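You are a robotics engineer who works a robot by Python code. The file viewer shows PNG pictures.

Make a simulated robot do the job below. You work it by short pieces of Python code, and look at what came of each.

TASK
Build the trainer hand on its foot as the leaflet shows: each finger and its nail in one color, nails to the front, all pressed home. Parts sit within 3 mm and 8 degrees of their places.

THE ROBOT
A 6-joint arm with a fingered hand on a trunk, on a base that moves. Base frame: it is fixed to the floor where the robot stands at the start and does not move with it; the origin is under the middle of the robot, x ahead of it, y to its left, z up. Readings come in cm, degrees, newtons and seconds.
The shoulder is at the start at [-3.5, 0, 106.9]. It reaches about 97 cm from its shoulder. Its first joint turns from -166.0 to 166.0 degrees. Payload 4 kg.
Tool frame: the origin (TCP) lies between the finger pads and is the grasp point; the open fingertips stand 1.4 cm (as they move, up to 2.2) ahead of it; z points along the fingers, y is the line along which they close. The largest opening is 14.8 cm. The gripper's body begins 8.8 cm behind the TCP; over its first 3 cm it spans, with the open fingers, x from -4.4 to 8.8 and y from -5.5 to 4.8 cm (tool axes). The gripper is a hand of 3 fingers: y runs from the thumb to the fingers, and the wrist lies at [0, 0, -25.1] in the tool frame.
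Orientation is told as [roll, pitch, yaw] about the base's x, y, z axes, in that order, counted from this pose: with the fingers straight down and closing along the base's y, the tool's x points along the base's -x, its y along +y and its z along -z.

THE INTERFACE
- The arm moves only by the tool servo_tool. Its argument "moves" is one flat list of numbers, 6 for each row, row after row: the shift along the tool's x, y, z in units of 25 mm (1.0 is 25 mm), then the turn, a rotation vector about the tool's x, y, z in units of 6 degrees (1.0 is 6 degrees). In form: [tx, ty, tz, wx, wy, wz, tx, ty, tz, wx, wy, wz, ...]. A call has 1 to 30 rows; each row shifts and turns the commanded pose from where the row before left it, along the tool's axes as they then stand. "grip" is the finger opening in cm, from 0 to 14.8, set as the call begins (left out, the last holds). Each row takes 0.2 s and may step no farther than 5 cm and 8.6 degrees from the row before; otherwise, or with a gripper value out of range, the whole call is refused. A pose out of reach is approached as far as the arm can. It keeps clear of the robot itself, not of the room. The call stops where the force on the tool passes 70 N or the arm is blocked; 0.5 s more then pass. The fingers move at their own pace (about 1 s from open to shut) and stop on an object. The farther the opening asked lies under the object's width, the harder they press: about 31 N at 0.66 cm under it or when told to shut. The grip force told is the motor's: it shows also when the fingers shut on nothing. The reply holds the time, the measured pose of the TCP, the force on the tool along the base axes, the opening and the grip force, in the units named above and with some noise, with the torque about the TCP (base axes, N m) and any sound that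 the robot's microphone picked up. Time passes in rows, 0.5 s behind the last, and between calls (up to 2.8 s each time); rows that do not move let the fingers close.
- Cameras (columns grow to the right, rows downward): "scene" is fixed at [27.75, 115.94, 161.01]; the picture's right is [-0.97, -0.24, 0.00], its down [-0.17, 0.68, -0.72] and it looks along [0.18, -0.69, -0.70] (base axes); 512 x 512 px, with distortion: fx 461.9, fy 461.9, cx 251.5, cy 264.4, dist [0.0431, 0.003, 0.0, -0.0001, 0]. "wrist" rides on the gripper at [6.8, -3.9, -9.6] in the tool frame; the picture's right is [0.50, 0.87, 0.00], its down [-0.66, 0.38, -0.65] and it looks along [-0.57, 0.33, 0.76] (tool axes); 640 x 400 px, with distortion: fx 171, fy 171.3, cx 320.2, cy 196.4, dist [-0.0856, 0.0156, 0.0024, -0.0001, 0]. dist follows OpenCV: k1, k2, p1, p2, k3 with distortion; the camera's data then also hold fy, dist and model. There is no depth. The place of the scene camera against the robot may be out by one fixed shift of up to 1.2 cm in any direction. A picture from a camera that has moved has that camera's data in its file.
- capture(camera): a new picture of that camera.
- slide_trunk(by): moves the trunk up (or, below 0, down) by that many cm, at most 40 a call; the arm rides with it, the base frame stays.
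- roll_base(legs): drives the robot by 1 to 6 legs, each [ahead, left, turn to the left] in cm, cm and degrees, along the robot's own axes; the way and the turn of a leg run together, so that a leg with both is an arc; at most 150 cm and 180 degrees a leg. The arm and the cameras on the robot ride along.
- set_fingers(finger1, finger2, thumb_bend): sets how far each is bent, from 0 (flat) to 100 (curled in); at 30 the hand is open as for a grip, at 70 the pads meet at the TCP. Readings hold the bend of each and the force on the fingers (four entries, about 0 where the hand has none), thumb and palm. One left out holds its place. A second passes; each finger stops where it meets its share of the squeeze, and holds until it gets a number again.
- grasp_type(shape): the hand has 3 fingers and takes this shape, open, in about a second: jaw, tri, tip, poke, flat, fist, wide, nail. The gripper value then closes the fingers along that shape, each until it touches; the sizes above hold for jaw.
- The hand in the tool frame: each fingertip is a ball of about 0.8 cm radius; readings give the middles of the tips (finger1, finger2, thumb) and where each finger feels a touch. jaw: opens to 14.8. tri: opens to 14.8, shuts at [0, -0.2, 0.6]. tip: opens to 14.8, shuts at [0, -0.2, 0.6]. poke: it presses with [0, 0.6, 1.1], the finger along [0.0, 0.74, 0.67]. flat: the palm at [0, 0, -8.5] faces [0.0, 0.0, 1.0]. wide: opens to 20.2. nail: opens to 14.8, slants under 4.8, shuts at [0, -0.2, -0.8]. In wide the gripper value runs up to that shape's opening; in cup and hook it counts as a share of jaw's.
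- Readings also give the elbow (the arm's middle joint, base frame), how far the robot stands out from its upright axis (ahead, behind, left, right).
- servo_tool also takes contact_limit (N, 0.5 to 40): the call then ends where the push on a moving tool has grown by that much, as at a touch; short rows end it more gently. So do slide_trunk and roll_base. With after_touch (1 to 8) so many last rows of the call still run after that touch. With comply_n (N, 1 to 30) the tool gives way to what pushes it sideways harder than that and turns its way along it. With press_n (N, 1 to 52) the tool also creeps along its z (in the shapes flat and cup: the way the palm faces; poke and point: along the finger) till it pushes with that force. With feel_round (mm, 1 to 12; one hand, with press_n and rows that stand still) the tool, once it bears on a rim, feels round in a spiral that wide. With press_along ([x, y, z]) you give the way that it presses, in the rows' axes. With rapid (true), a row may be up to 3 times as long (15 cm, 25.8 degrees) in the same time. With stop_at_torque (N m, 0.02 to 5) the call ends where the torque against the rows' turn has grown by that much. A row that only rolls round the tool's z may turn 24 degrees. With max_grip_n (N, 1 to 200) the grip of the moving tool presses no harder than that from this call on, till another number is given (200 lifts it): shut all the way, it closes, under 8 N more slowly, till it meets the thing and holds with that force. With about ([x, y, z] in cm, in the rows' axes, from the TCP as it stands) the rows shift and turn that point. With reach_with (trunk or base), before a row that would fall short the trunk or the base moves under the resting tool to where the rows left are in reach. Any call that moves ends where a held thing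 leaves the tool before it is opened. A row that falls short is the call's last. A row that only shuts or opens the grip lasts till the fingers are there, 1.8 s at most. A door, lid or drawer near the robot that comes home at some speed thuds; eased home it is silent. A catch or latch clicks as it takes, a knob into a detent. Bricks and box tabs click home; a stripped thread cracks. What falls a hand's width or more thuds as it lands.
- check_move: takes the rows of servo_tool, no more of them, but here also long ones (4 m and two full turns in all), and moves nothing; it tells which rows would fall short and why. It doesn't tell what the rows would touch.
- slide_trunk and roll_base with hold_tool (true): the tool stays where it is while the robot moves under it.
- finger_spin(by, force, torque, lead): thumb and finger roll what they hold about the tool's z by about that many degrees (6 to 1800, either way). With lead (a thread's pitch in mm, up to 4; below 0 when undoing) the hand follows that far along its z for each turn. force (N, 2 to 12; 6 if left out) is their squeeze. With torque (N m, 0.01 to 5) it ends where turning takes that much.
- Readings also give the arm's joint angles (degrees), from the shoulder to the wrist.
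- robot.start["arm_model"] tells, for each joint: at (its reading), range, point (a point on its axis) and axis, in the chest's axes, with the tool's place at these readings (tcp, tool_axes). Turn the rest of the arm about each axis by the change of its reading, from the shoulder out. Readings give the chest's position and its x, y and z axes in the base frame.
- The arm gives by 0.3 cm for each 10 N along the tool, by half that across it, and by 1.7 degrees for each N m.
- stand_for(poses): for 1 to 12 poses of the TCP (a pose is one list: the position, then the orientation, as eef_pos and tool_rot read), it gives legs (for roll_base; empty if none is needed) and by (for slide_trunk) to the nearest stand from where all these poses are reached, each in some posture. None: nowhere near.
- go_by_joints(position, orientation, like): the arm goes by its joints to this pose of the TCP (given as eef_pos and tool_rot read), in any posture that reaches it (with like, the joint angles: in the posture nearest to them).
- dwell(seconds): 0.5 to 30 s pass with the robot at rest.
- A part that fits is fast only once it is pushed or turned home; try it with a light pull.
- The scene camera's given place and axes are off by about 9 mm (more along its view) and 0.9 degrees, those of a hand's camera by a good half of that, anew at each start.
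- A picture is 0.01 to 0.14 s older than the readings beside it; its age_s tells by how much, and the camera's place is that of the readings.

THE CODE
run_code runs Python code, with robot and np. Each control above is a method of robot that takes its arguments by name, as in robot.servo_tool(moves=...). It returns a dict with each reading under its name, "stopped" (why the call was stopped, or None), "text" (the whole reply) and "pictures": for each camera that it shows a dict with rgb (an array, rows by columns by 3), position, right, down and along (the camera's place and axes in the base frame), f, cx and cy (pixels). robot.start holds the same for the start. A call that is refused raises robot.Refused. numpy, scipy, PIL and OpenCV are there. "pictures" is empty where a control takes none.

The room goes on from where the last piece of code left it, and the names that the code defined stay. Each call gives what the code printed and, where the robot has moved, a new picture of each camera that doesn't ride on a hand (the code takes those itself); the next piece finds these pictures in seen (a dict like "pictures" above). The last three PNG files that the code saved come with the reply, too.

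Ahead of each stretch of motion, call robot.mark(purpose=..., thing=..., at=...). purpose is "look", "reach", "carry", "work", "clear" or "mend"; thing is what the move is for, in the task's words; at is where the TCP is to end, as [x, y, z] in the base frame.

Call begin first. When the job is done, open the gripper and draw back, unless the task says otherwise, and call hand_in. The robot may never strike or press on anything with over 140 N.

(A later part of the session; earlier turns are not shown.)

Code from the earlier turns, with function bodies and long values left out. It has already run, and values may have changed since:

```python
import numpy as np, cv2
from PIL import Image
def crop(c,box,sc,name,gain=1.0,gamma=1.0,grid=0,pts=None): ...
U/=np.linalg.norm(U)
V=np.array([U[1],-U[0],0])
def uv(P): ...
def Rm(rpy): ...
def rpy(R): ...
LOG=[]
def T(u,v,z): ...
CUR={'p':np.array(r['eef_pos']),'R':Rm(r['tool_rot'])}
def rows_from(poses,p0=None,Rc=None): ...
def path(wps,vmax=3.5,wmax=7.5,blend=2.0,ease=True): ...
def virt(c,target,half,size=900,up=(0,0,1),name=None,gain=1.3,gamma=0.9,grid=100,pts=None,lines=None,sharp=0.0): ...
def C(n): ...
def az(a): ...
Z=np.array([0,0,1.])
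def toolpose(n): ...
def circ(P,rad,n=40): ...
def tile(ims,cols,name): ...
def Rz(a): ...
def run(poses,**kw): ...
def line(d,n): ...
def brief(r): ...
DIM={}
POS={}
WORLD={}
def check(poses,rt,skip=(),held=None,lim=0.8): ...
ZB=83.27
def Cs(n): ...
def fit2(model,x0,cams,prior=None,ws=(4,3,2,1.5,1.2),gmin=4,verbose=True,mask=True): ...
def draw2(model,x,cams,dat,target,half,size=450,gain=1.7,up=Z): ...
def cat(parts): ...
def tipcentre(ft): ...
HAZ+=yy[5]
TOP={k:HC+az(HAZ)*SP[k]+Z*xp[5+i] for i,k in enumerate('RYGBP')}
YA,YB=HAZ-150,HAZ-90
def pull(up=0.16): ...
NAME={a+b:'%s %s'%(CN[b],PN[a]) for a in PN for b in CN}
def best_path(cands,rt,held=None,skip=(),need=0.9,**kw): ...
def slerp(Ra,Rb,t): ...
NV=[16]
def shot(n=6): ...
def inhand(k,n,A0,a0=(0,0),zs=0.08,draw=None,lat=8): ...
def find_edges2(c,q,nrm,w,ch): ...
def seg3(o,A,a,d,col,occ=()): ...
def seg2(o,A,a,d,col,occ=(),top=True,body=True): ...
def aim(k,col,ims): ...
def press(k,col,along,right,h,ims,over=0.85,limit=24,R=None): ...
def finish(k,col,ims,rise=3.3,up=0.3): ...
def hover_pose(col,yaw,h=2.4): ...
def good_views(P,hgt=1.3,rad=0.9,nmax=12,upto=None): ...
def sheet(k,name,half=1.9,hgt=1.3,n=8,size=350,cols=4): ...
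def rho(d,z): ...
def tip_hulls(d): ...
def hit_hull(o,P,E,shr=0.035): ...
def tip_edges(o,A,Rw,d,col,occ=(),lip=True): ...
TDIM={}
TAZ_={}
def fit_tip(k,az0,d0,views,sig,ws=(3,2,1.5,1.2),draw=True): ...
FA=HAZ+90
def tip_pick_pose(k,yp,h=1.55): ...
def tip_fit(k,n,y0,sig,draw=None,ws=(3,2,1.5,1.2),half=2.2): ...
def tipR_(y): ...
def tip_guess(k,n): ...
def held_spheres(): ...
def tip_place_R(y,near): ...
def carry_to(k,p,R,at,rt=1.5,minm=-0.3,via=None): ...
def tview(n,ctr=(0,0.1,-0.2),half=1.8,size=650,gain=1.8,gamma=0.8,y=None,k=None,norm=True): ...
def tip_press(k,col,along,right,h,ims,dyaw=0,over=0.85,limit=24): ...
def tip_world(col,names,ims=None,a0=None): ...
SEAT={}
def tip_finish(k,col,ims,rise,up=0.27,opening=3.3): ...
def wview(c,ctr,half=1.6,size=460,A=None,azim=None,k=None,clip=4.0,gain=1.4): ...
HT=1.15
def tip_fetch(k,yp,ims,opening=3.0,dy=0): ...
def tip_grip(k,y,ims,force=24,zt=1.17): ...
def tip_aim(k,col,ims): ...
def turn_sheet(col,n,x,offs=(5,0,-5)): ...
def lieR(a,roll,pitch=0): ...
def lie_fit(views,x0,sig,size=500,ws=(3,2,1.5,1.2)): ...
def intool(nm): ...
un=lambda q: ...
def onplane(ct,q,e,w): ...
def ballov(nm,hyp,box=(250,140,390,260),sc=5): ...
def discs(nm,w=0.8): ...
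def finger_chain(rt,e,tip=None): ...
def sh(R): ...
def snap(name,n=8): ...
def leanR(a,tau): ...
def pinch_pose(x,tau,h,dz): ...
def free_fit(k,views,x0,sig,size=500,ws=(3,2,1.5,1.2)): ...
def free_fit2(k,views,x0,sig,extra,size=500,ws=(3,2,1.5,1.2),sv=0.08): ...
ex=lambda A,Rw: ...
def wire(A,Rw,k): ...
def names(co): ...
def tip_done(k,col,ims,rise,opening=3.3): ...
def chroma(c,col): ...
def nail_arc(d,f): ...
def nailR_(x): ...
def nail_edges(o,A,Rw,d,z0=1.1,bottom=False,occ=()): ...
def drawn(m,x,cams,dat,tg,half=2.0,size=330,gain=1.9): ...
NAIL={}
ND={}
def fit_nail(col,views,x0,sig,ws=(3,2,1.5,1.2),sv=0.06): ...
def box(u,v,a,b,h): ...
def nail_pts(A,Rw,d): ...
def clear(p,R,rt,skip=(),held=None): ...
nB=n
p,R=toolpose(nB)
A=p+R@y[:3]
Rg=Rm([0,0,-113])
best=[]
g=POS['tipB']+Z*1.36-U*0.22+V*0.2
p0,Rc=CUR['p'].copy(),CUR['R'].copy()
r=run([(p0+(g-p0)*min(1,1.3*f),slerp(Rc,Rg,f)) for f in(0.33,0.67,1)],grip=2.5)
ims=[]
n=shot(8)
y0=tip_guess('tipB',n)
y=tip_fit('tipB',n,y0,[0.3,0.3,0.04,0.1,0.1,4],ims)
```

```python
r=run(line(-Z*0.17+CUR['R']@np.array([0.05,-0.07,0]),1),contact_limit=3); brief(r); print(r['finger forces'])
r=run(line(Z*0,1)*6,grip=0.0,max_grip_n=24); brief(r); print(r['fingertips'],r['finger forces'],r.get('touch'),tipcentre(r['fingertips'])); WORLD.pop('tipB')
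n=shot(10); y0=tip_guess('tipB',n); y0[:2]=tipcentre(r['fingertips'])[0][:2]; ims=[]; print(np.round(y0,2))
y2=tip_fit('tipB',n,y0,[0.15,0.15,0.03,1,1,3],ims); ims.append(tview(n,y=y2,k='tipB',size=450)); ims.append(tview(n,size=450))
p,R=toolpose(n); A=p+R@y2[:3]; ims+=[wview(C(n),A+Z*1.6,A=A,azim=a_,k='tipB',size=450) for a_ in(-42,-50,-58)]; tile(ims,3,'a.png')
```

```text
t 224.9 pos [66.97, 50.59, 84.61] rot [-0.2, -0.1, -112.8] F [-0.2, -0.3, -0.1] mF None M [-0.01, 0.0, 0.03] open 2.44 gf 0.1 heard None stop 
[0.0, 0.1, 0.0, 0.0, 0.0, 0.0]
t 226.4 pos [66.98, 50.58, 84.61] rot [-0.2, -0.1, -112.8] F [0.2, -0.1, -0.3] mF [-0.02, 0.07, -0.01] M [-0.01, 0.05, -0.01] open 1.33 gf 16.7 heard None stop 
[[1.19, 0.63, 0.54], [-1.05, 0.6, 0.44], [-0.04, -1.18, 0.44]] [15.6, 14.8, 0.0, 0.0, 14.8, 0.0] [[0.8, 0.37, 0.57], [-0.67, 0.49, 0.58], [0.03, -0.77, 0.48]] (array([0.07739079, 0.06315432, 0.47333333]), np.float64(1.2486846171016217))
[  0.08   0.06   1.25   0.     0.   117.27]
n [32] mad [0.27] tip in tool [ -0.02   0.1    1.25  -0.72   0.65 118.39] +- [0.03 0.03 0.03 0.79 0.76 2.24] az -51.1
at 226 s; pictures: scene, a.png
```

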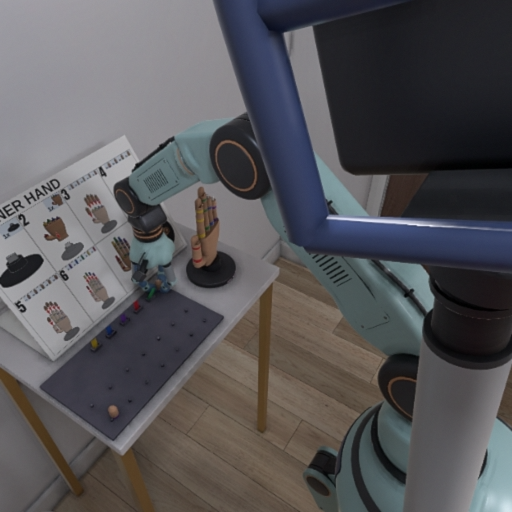

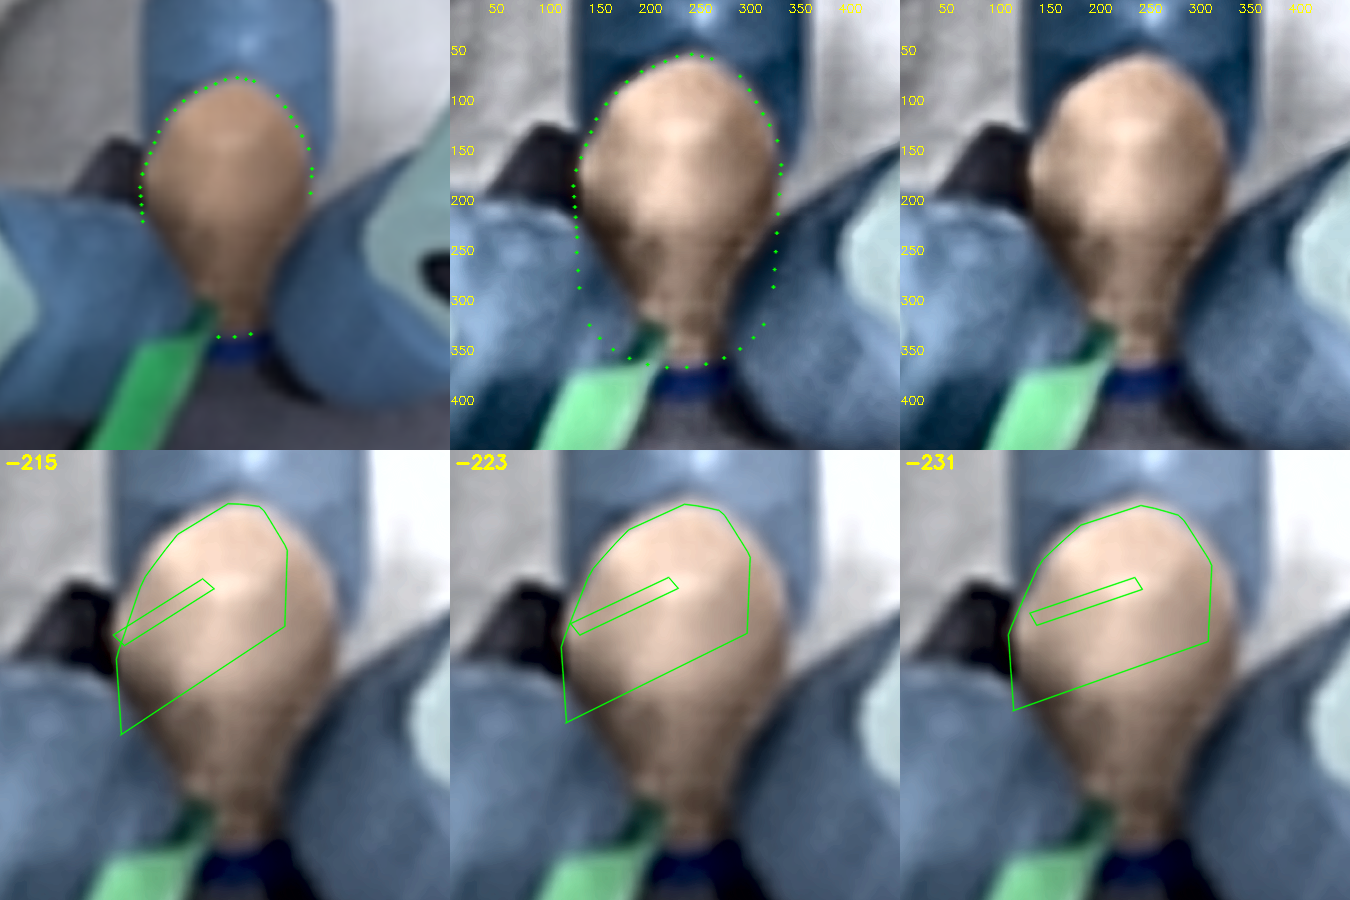

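```python
y2=np.array([0.0,0.08,1.25,-0.3,0.3,118.3]); HELD=dict(k='tipB',y=y2); YD=YB-240; R=tip_place_R(y2,YD); print(rpy(R)); ims=[]
p=TOP['B']+np.array([0.02,0.08,2.4])-R@y2[:3]; p0,Rc=CUR['p'].copy(),CUR['R'].copy(); off=-U*0.6+V*0.35
Rmid=lambda f:Rz(-135.7*f)@Rc
cands=[[(p0+off+Z*1.3,Rc),(p0+off*1.2+Z*l,Rc),(np.r_[p[:2]+az(a_)[:2]*b_,p[2]+e_],Rmid(0.97)),(p,R)] for e_ in(0.6,1.5) for l in(4.5,7) for a_ in(0,-20,20) for b_ in(4,6)]
ps,m=best_path(cands,1.3,held=held_spheres(),vmax=3.5,wmax=8.0,blend=1.0)
assert m>-0.2
robot.mark(purpose='carry',thing=NAME['tipB'],at=list(p-Z*2.4))
r=run(ps); brief(r); print(r['fingertips'],r['finger forces'])
if not r['stopped']:
    err=tip_aim('tipB','B',ims); tile(ims,3,'a.png')
```

```text
[  0.           0.         111.31382659]
path rows 22 margin -0.16 {'nailG': 0.55, 'fingG': -0.28, 'mat': 0.5}
t 231.3 pos [57.95, 39.78, 106.77] rot [0.3, 0.0, 111.7] F [0.1, 0.6, 0.0] mF None M [0.03, 0.02, 0.0] open 1.34 gf 17.1 heard None stop 
[[1.19, 0.63, 0.54], [-1.1, 0.74, 0.45], [-0.04, -1.18, 0.44]] [17.3, 15.4, 0.1, 0.0, 16.4, 0.1]
n [32] mad [0.18] tip in tool [  0.01   0.06   1.24  -2.41   2.07 118.86] +- [0.03 0.04 0.02 0.9  0.9  1.76] az 172.8
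n [31] mad [0.22] top B [0.1  0.16 0.  ] [0.02 0.02 0.05]
n [35] mad [0.18] top2 B [ 0.07  0.18 -0.  ] [0.02 0.01 0.03]
err [ 0.02 -0.16  2.45] (along,right) [-0.11 -0.11] A-TOP (along,right) [-0.08  0.08] tilt [-0.2  0.3] tips [0.02 0.1  0.48]
at 231 s; pictures: scene, b.png, a.png
```

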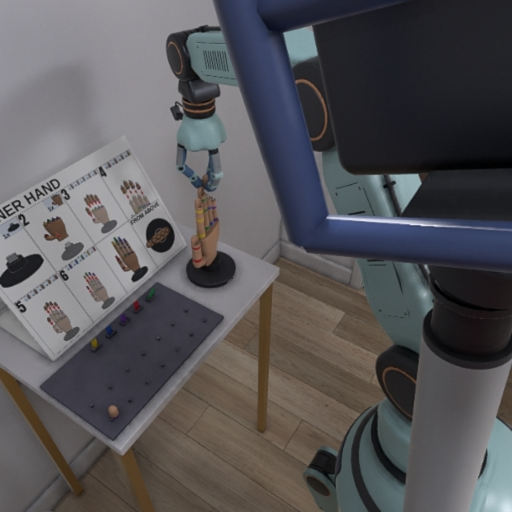

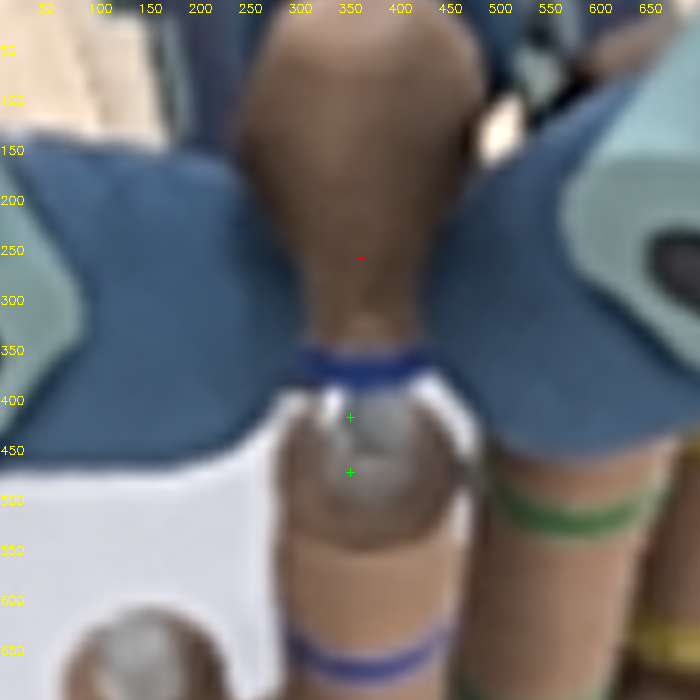

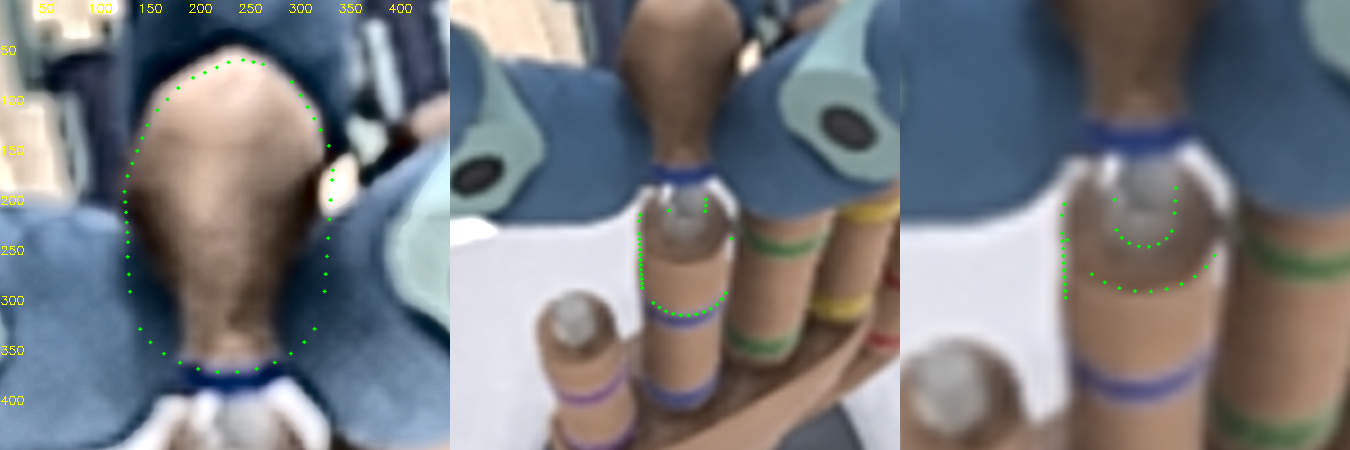

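```python
ims=[]; h=tip_press('tipB','B',-0.05,-0.10,2.47,ims,over=0.8); print(h); tile(ims,2,'a.png')
```

```text
clearance {'fingG': -0.1, 'fingB': -0.05}
t 233.7 pos [57.71, 40.0, 104.07] rot [0.3, 0.1, 111.7] F [-0.3, 0.4, 13.2] mF None M [-0.03, 0.06, 0.03] open 1.4 gf 24.5 heard snap stop 
   above seat by -0.23 cmd -0.8 [25.9, 21.7, 0.0, 0.0, 23.8, 0.0] [[1.11, 0.68, 0.49], [-1.1, 0.74, 0.45], [0.0, -1.26, 0.38]]
snap
at 234 s; pictures: scene, a.png
```

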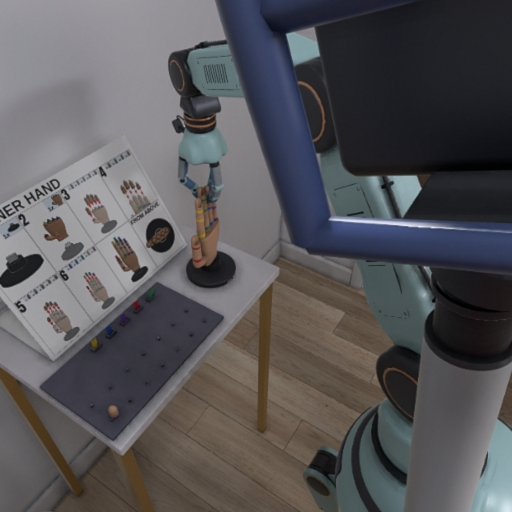

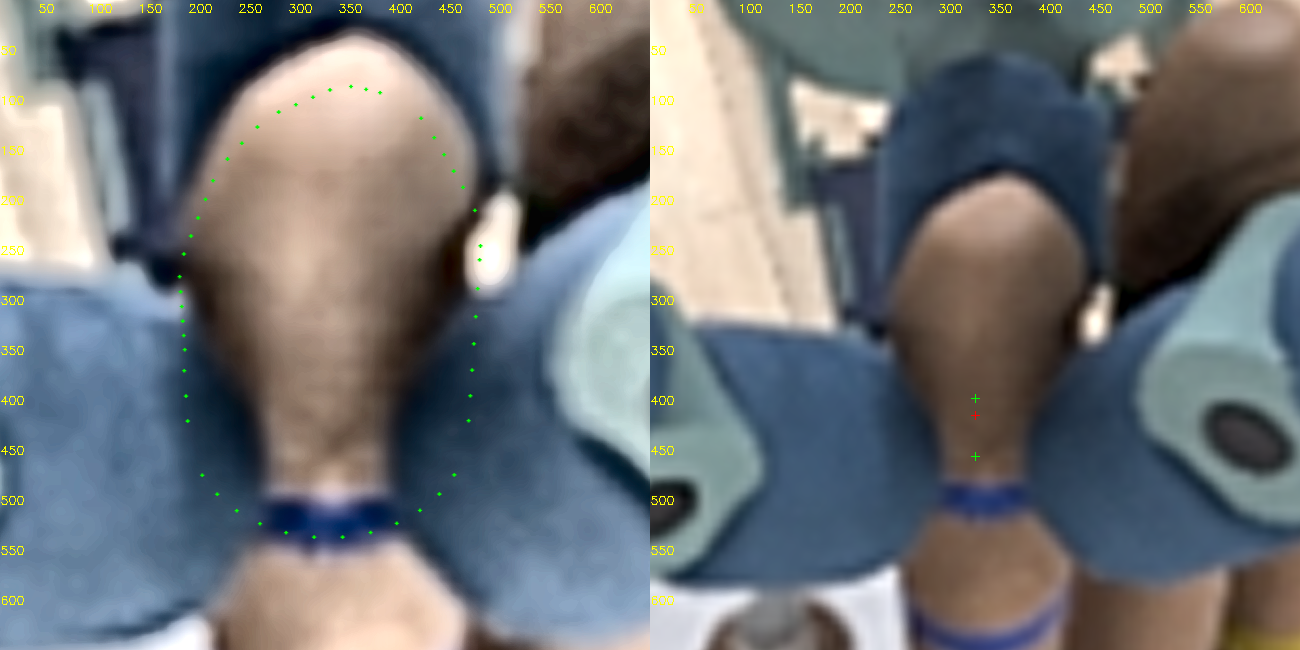

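```python
def tip_test(k,up=0.33):
    z=LOG[-1]['eef_pos'][2]; robot.mark(purpose='work',thing=NAME[k],at=[*CUR['p'][:2],z+up]); r=pull(up); return r['mean force'][2]<-0.9
if tip_test('tipB'):
    ims=[]; x=tip_done('tipB','B',ims,5.2,opening=3.0); n='W%d'%NV[0]
    x[:3]=[0.08,0.16,0]; tile(turn_sheet('B',n,x,offs=(8,0,-8)),4,'a.png'); crop(C(n),(200,60,440,260),5,'b.png',gain=1.4)
```

```text
t 235.0 pos [57.87, 39.93, 104.24] rot [0.4, 0.0, 111.7] F [-1.0, 0.2, -3.2] mF [-0.49, 0.0, -2.9] M [-0.05, 0.0, 0.01] open 1.29 gf 23.6 heard None stop 
   rose 0.17
t 237.0 pos [57.75, 39.9, 109.59] rot [0.2, -0.1, 111.6] F [0.1, 0.5, -0.1] mF None M [0.02, -0.01, 0.0] open 3.06 gf 0.1 heard None stop 
n [40] mad [0.15] placed tipB [-0.02  0.07 -0.1 ] turn off front 11.2 +- 2.6
at 237 s; pictures: scene, a.png, b.png
```

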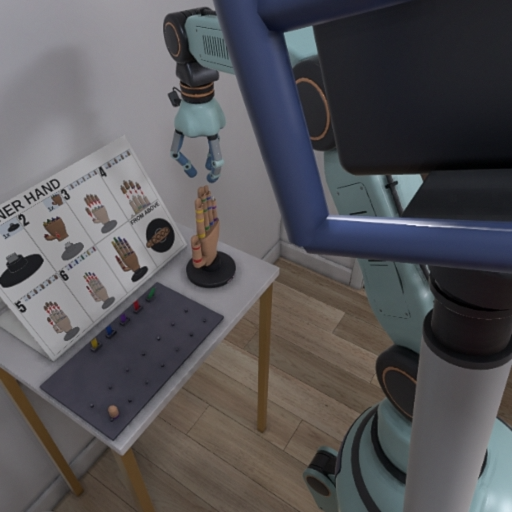

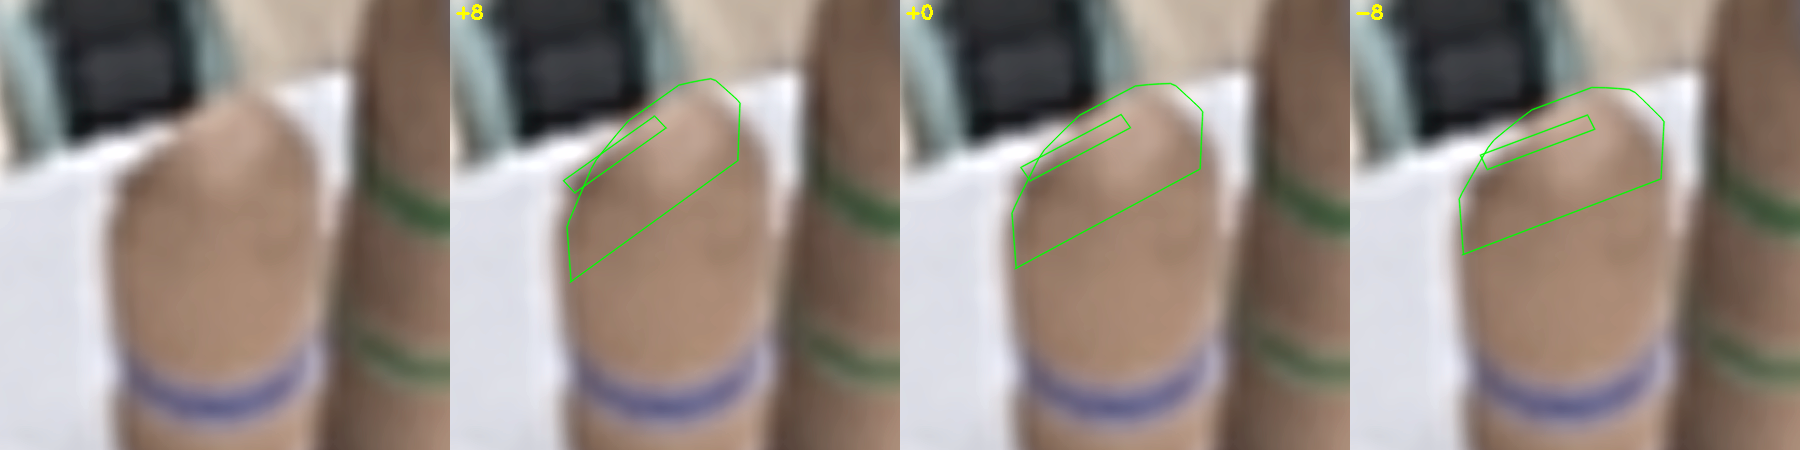

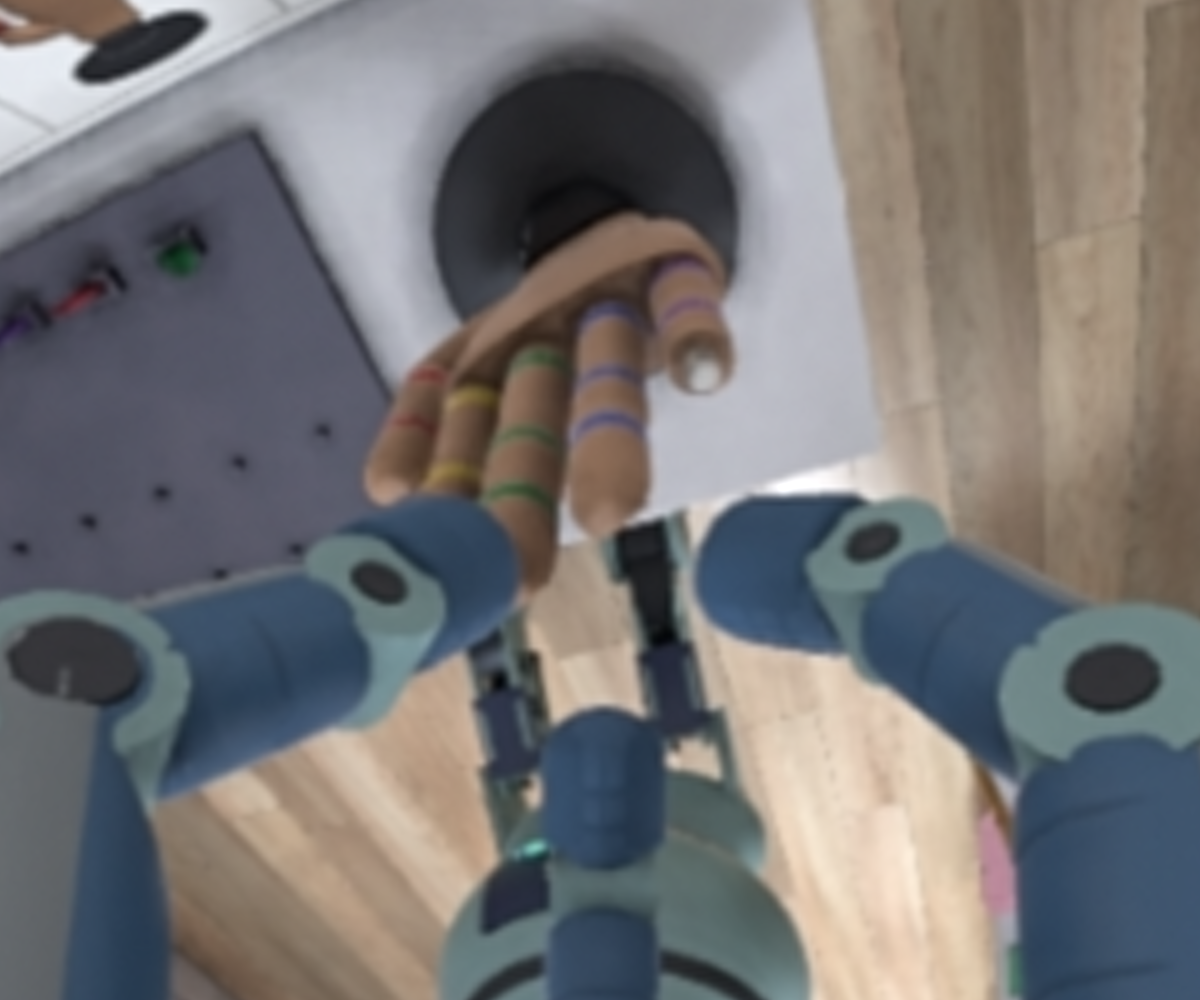

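```python
HELD=None; p0,Rc=CUR['p'].copy(),CUR['R'].copy(); q=np.array([50.6,45.2,107.8])
ps=path([(np.r_[(p0+(q-p0)*0.55)[:2],p0[2]],Rc),(q,Rc)],vmax=3.0,blend=1.5); check(ps,2.3)
robot.mark(purpose='look',thing=NAME['tipB'],at=list(q))
r=run(ps); brief(r); n=shot(16); crop(C(n),(200,0,440,200),5,'b.png',gain=1.3)
c=C(n); v=virt(c,SEAT['G']+Z*1.0-az(HAZ)*0.5,4.2,(1400,600),up=-az(FA),gain=1.5,grid=0,sharp=1.0,lines=[[SEAT[k]+Z*2.2+az(FA)*0.2+az(HAZ)*s_ for s_ in(-1.1,-0.9)] for k in 'YGB']); Image.fromarray(v['img']).save('a.png'); print(c['position']-SEAT['B'])
```

```text
clearance {}
t 238.3 pos [50.57, 45.26, 107.83] rot [0.2, -0.1, 111.6] F [0.0, 0.2, 0.1] mF None M [0.0, 0.01, -0.01] open 3.06 gf 0.1 heard None stop 
[-1.06723493  0.65858198 14.440916  ]
at 238 s; pictures: scene, b.png, a.png
```

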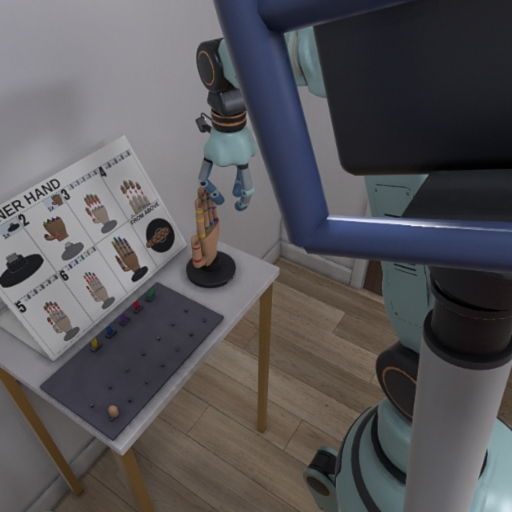

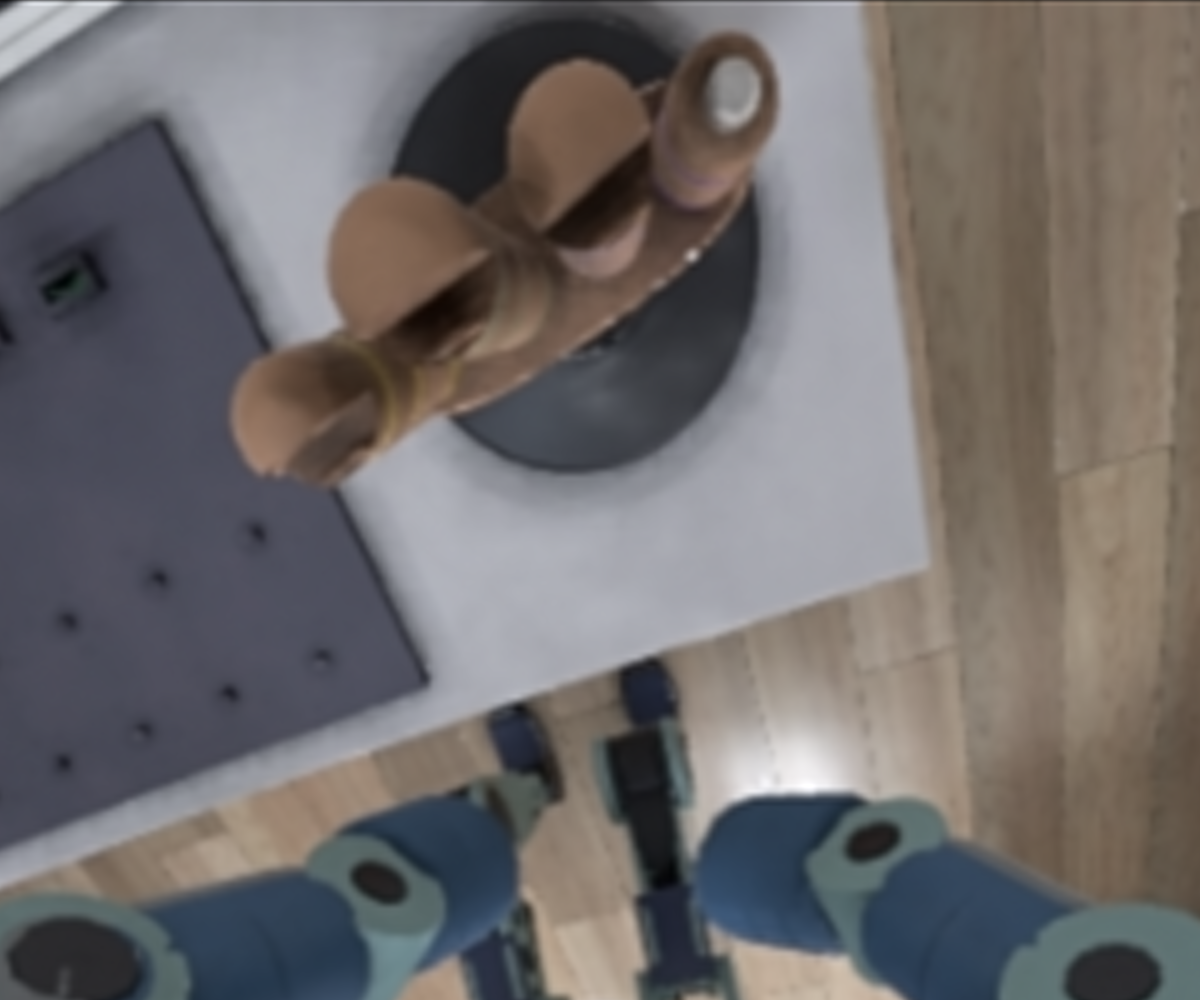

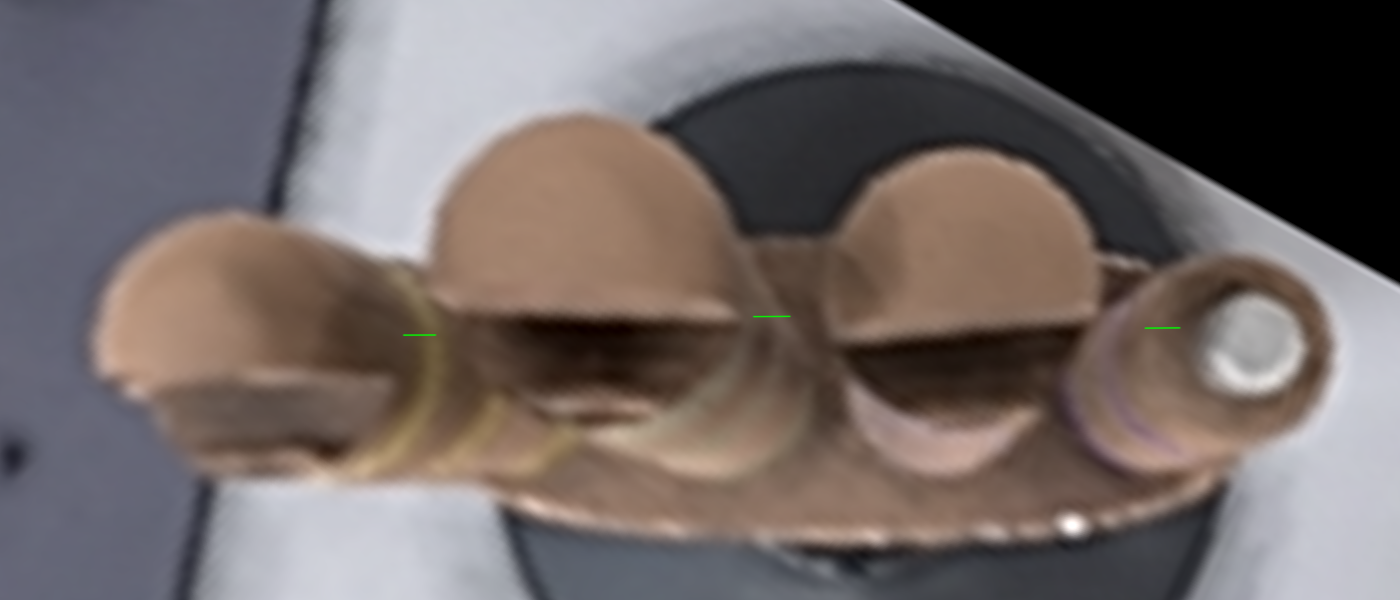

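```python
nT=n
def topov(n,col,A,a_,size=450,lines=True):
    d=TDIM['tip'+col]; Rw=Rz(a_); w=np.sqrt(d[0]**2-0.04); zs=np.linspace(d[2],d[7],25); ww=np.sqrt(np.maximum(rho(d,zs)**2-0.04,0))
    arch=np.vstack([np.c_[0*zs+0.2,ww,zs],np.c_[0*zs+0.2,-ww,zs][::-1]])
    o=virt(C(n),A+Z*2.2,1.2,size,up=-az(FA),gain=1.8,grid=0,sharp=1.0,lines=[A+arch@Rw.T,circ(A+Z*2.2,d[0],33)] if lines else None)['img']; cv2.putText(o,'%s %+.1f'%(col,a_-FA),(5,18),0,0.6,(255,255,0),2); return o
ims=[]; TFIT={}
for col in 'YGB':
    c=C(nT); k='tip'+col; d=TDIM[k]
    def m(x,i,c):
        A=np.r_[x[:2],SEAT[col][2]]; Rw=Rz(x[2]); t=np.linspace(1.75,2*np.pi-1.75,16); ys=np.linspace(-0.85,0.85,18)*d[0]
        zz=np.linspace(2.2,3.0,50); zt=np.interp(np.hypot(ys,0.2),rho(d,zz)[::-1],zz[::-1]); 
        P,Tn,vis,Pin,ch=cat([(np.c_[d[0]*np.cos(t),d[0]*np.sin(t),0*t+2.2],np.c_[-np.sin(t),np.cos(t),0*t],abs(t-np.pi)<1.0,np.array([0,0,2.2]),7),(np.c_[0*ys+x[3],ys,zt],np.tile([0,1.,0],(18,1)),True,np.c_[0*ys-0.3,ys,zt],0)])
        return A+P@Rw.T,Tn@Rw.T,vis,A+Pin@Rw.T,ch
    x0=np.r_[SEAT[col][:2],FA,0.2]; x,sd,dat=fit2(m,x0,[c],prior=lambda x:(x-x0)/np.array([0.2,0.2,8,0.05]),ws=(3,2,1.5,1.2)); print(col,np.round(x-x0,2),np.round(sd,2)); TFIT[col]=x
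    A=np.r_[x[:2],SEAT[col][2]]; ims+=draw2(m,x,[c],dat,A+Z*2.2,1.2,450,gain=1.8,up=-az(FA))+[topov(nT,col,A,x[2]),topov(nT,col,A,FA)]
tile(ims,3,'a.png')
```

```text
n [1] mad [0.1] Y [ 0.1  -0.01  1.53 -0.01] [0.09 0.2  7.5  0.05]
n [26] mad [0.2] G [ 0.03  0.03 -1.88  0.08] [0.01 0.01 0.88 0.01]
n [27] mad [0.09] B [0.09 0.14 5.23 0.15] [0.01 0.01 0.75 0.01]
at 238 s; pictures: a.png
```

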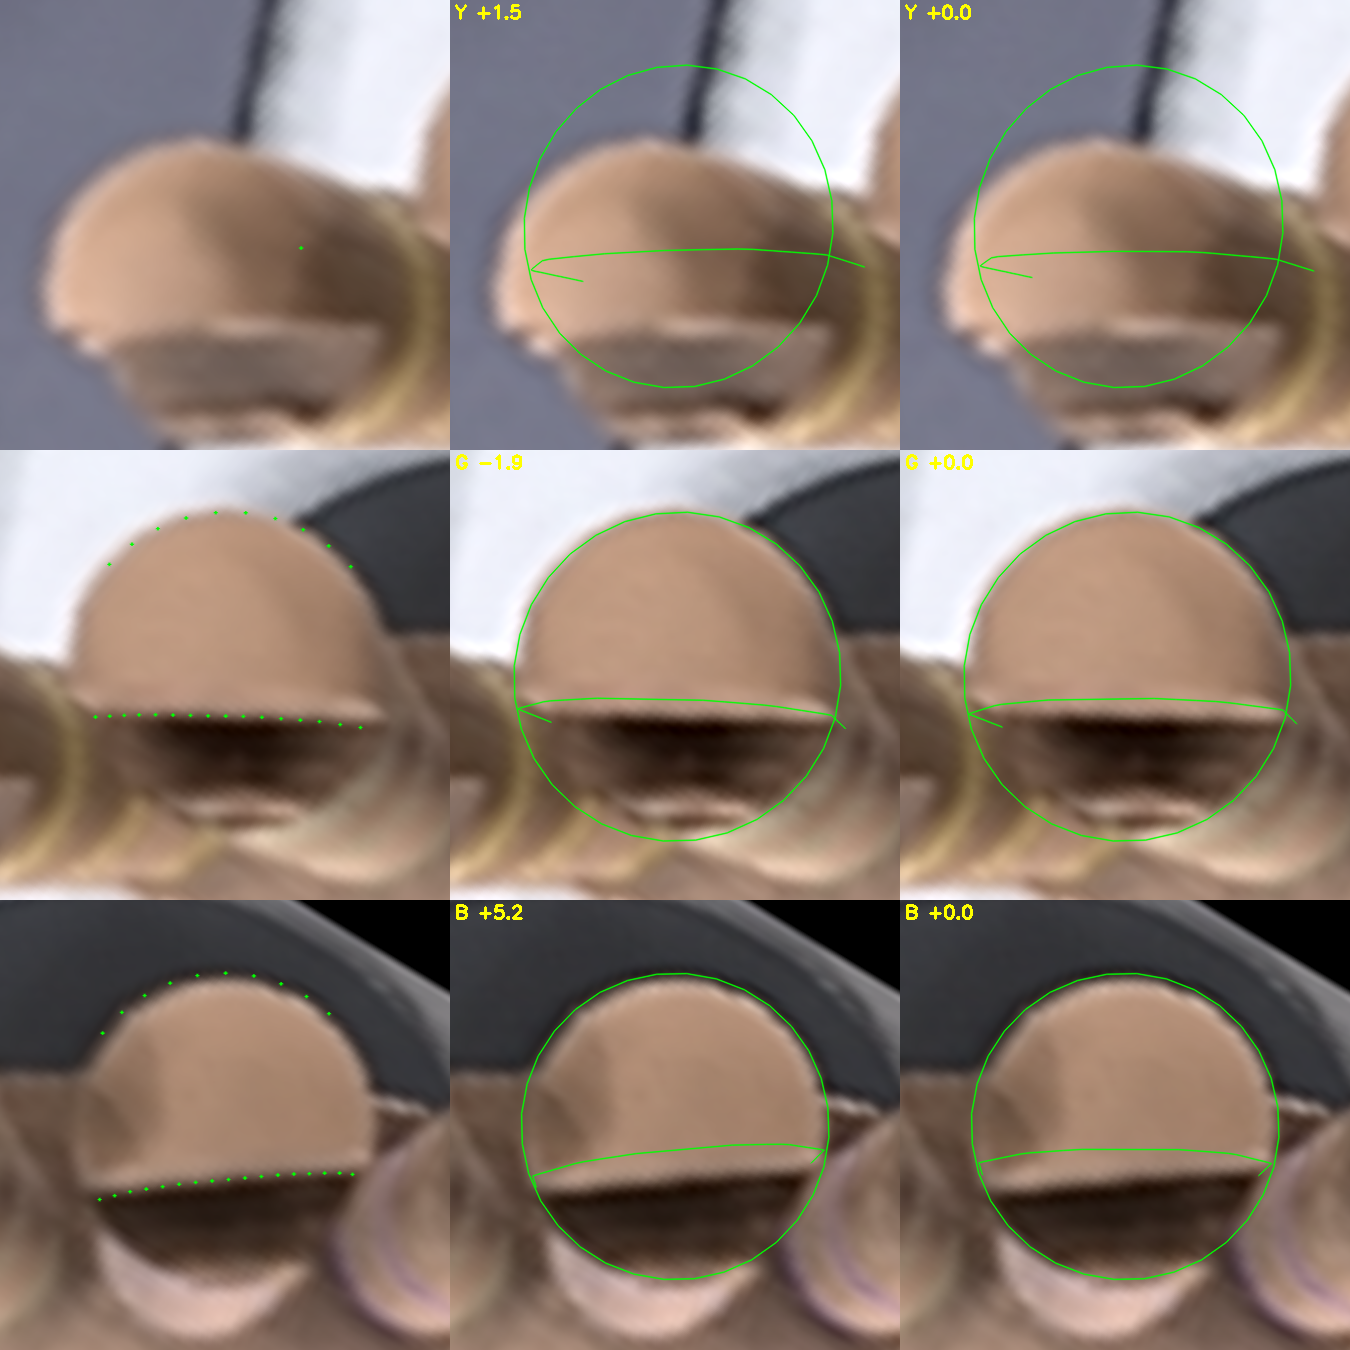

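```python
print({k:np.round(DIM[k],2) for k in DIM})
def finger_lines(col):
    zs=[SEAT[col][2]] if col in SEAT else [TOP[col][2]]; A=TOP[col].copy(); rr=TDIM['tip'+col][0]
    if col!='R': zs.append(zs[-1]-DIM['mid'+col][1])
    zs.append(zs[-1]-DIM['pro'+col][1]); L=[circ(np.r_[A[:2],z+0.3],rr+0.03*i,33) for i,z in enumerate(zs)]
    if col in SEAT: L.append(circ(np.r_[A[:2],zs[0]+2.2],rr,33))
    return L
L=sum([finger_lines(c_) for c_ in 'RYGBP'],[])
ims=[virt(C(v),SEAT['Y']+Z*0.0,3.6,600,up=(-az(FA) if v==nT else Z),gain=1.5,grid=0,sharp=1.0,lines=L)['img'] for v in(nT,'W84','W82','W73','W70','W74')]
tile(ims,3,'a.png')
```

```text
{'proR': array([0.69, 3.43, 1.04, 1.01, 0.92]), 'proY': array([0.62, 3.98, 0.88, 0.89, 0.94]), 'proG': array([0.57, 4.5 , 0.93, 0.91, 0.88]), 'proB': array([0.63, 4.05, 0.88, 0.86, 0.89]), 'proP': array([0.58, 3.19, 0.82, 0.79, 0.85]), 'midY': array([0.64, 2.28, 0.88, 0.84, 0.91]), 'midG': array([0.6 , 2.57, 0.87, 0.85, 0.92]), 'midB': array([0.62, 2.49, 0.83, 0.81, 0.92]), 'midP': array([0.65, 1.9 , 0.8 , 0.77, 0.93])}
at 238 s; pictures: a.png
```

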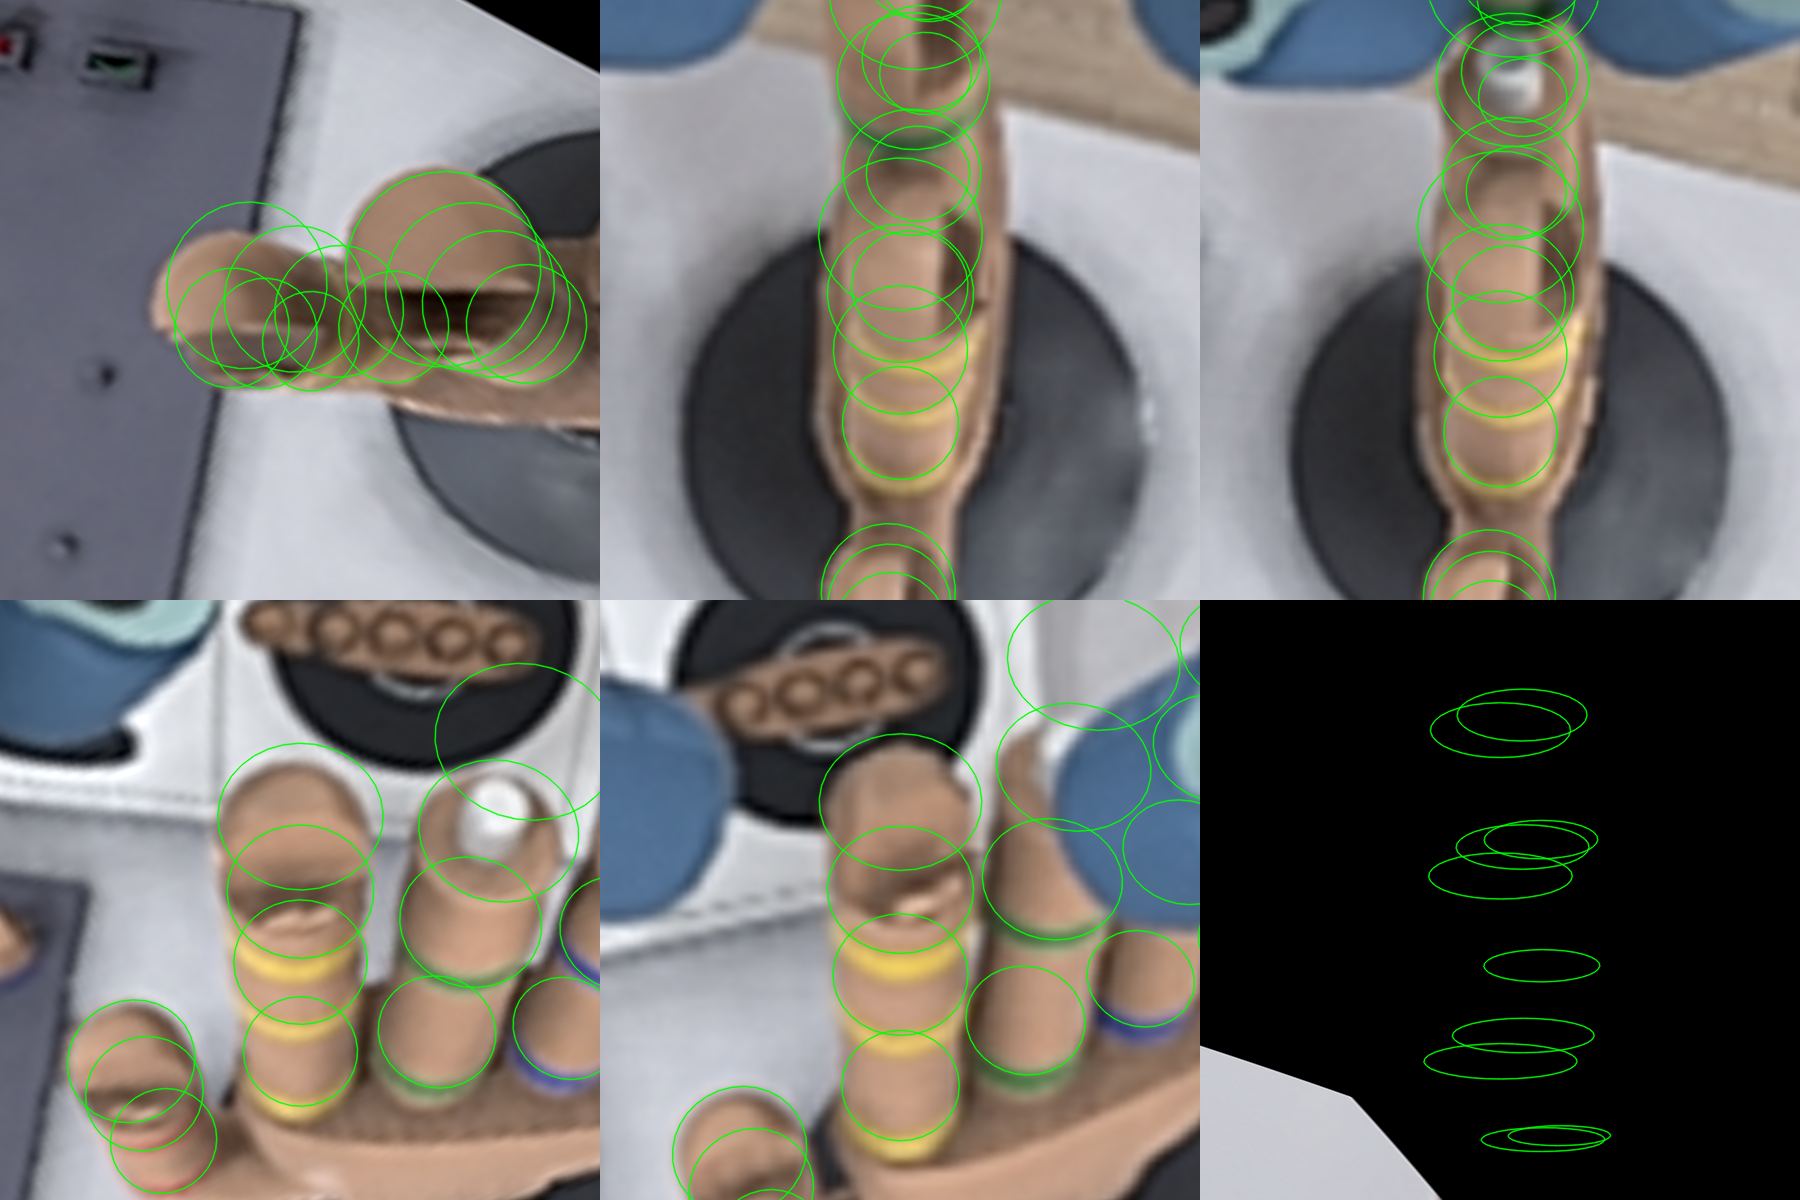

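```python
print(good_views(POS['tipP']), TAZ_['tipP'])
g,Rg=tip_pick_pose('tipP',YB,HT+0.2); print(np.round(g,2),rpy(Rg),uv(POS['tipP']))
for rt in(2.15,2.0): print({k:round(float(d),2) for k,d in clear(g,Rg,rt).items() if d<0.9})
ps=path([(g+Z*5,Rg),(g,Rg)]); print(robot.check_move(moves=rows_from(ps))['text'], LOG[-1]['joint angles'], LOG[-1]["joints allow a turn about the tool's z of"])
ims=[virt(C(v[1]),POS['tipP']+Z*0.8,3.0,400,gain=1.9,grid=0,sharp=1,lines=[circ(WORLD[k][0][0]+Z*z,0.28,17) for k in('pin5_7','pin6_7') for z in(0,0.5)]+[circ(POS['tipP'],0.76,25)])['img'] for v in good_views(POS['tipP'])[:6]]; tile(ims,3,'a.png')
```

```text
[(24.5, 'W10', -115, 60), (16.7, 'W52', -87, 38), (16.7, 'W35', -143, 73), (16.0, 'W62', -53, 40), (16.0, 'W23', -130, 29), (15.8, 'W72', 15, 46), (11.2, 'W56', -128, 35), (8.5, 'W77', -103, 19), (6.2, 'W3', -136, 57), (6.2, 'W2', 164, 67), (5.0, 'W73', -107, 41), (4.7, 'W91', -99, 39)] -64.23171237697125
[63.09 81.31 84.62] [  0.           0.         115.76828762] [47.9  7.2 83.3]
{'tipP': 0.51, 'pin5_7': 0.73, 'pin6_7': 0.89, 'mat': 0.53}
{'tipP': 0.36, 'pin5_7': 0.8, 'pin6_7': 0.77, 'mat': 0.53}
every row is in reach
fingertips at the last pose, as now bent (base frame): [[62.8, 78.9, 84.1], [61.0, 82.5, 84.1], [65.0, 82.2, 84.2]] [23.2, 7.7, 0.0, 93.9, 3.9, 69.4, 115.4] [50.0, -280.0]
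at 238 s; pictures: scene, a.png
```

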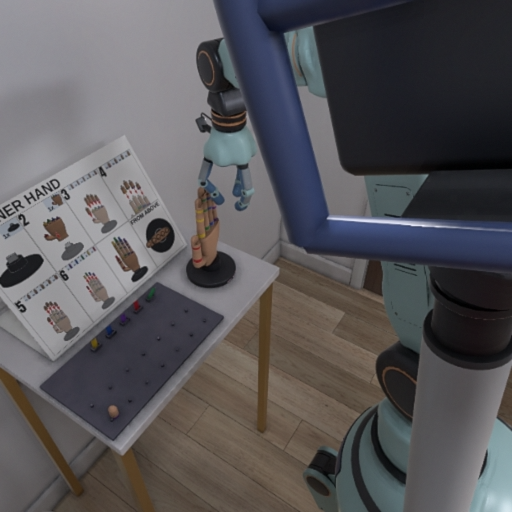

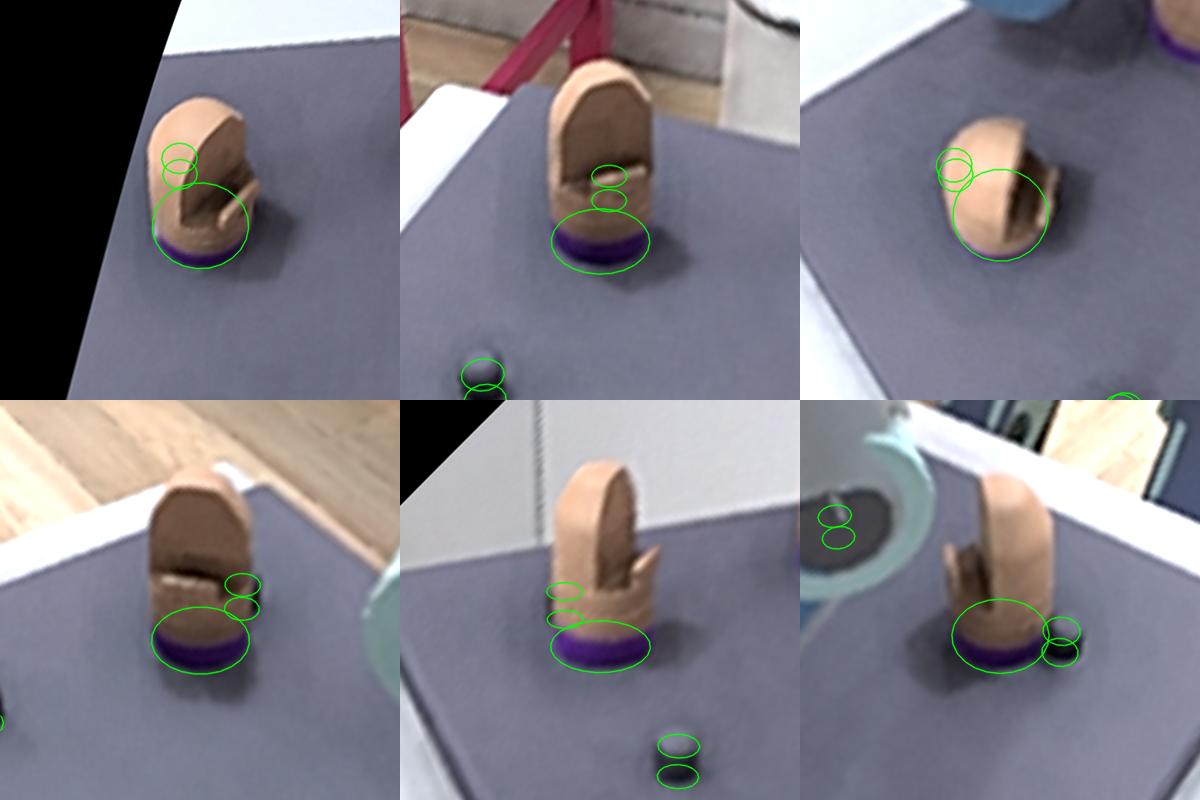

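```python
ims=[]; y=tip_fetch('tipP',YB,ims,opening=2.8); tile(ims,2,'a.png'); print(LOG[-1]['joint angles'])
```

```text
path rows 15 margin 0.12 {'tipP': 0.51, 'pin5_7': 0.73, 'pin6_7': 0.89, 'mat': 0.53}
t 242.0 pos [62.86, 81.25, 84.59] rot [0.3, -0.1, 116.1] F [0.3, -0.4, -0.1] mF None M [0.0, 0.01, 0.01] open 2.74 gf 0.1 heard None stop 
[-0.03 -0.09  1.34  0.    0.    0.37]
n [67] mad [0.19] tip in tool [-0.03 -0.08  1.28 -0.02  0.   10.09] +- [0.03 0.02 0.03 0.1  0.1  1.46] az -74.0
[-25.6, 27.9, 0.0, 105.1, -6.8, 38.5, 165.8]
at 242 s; pictures: scene, b.png, a.png
```

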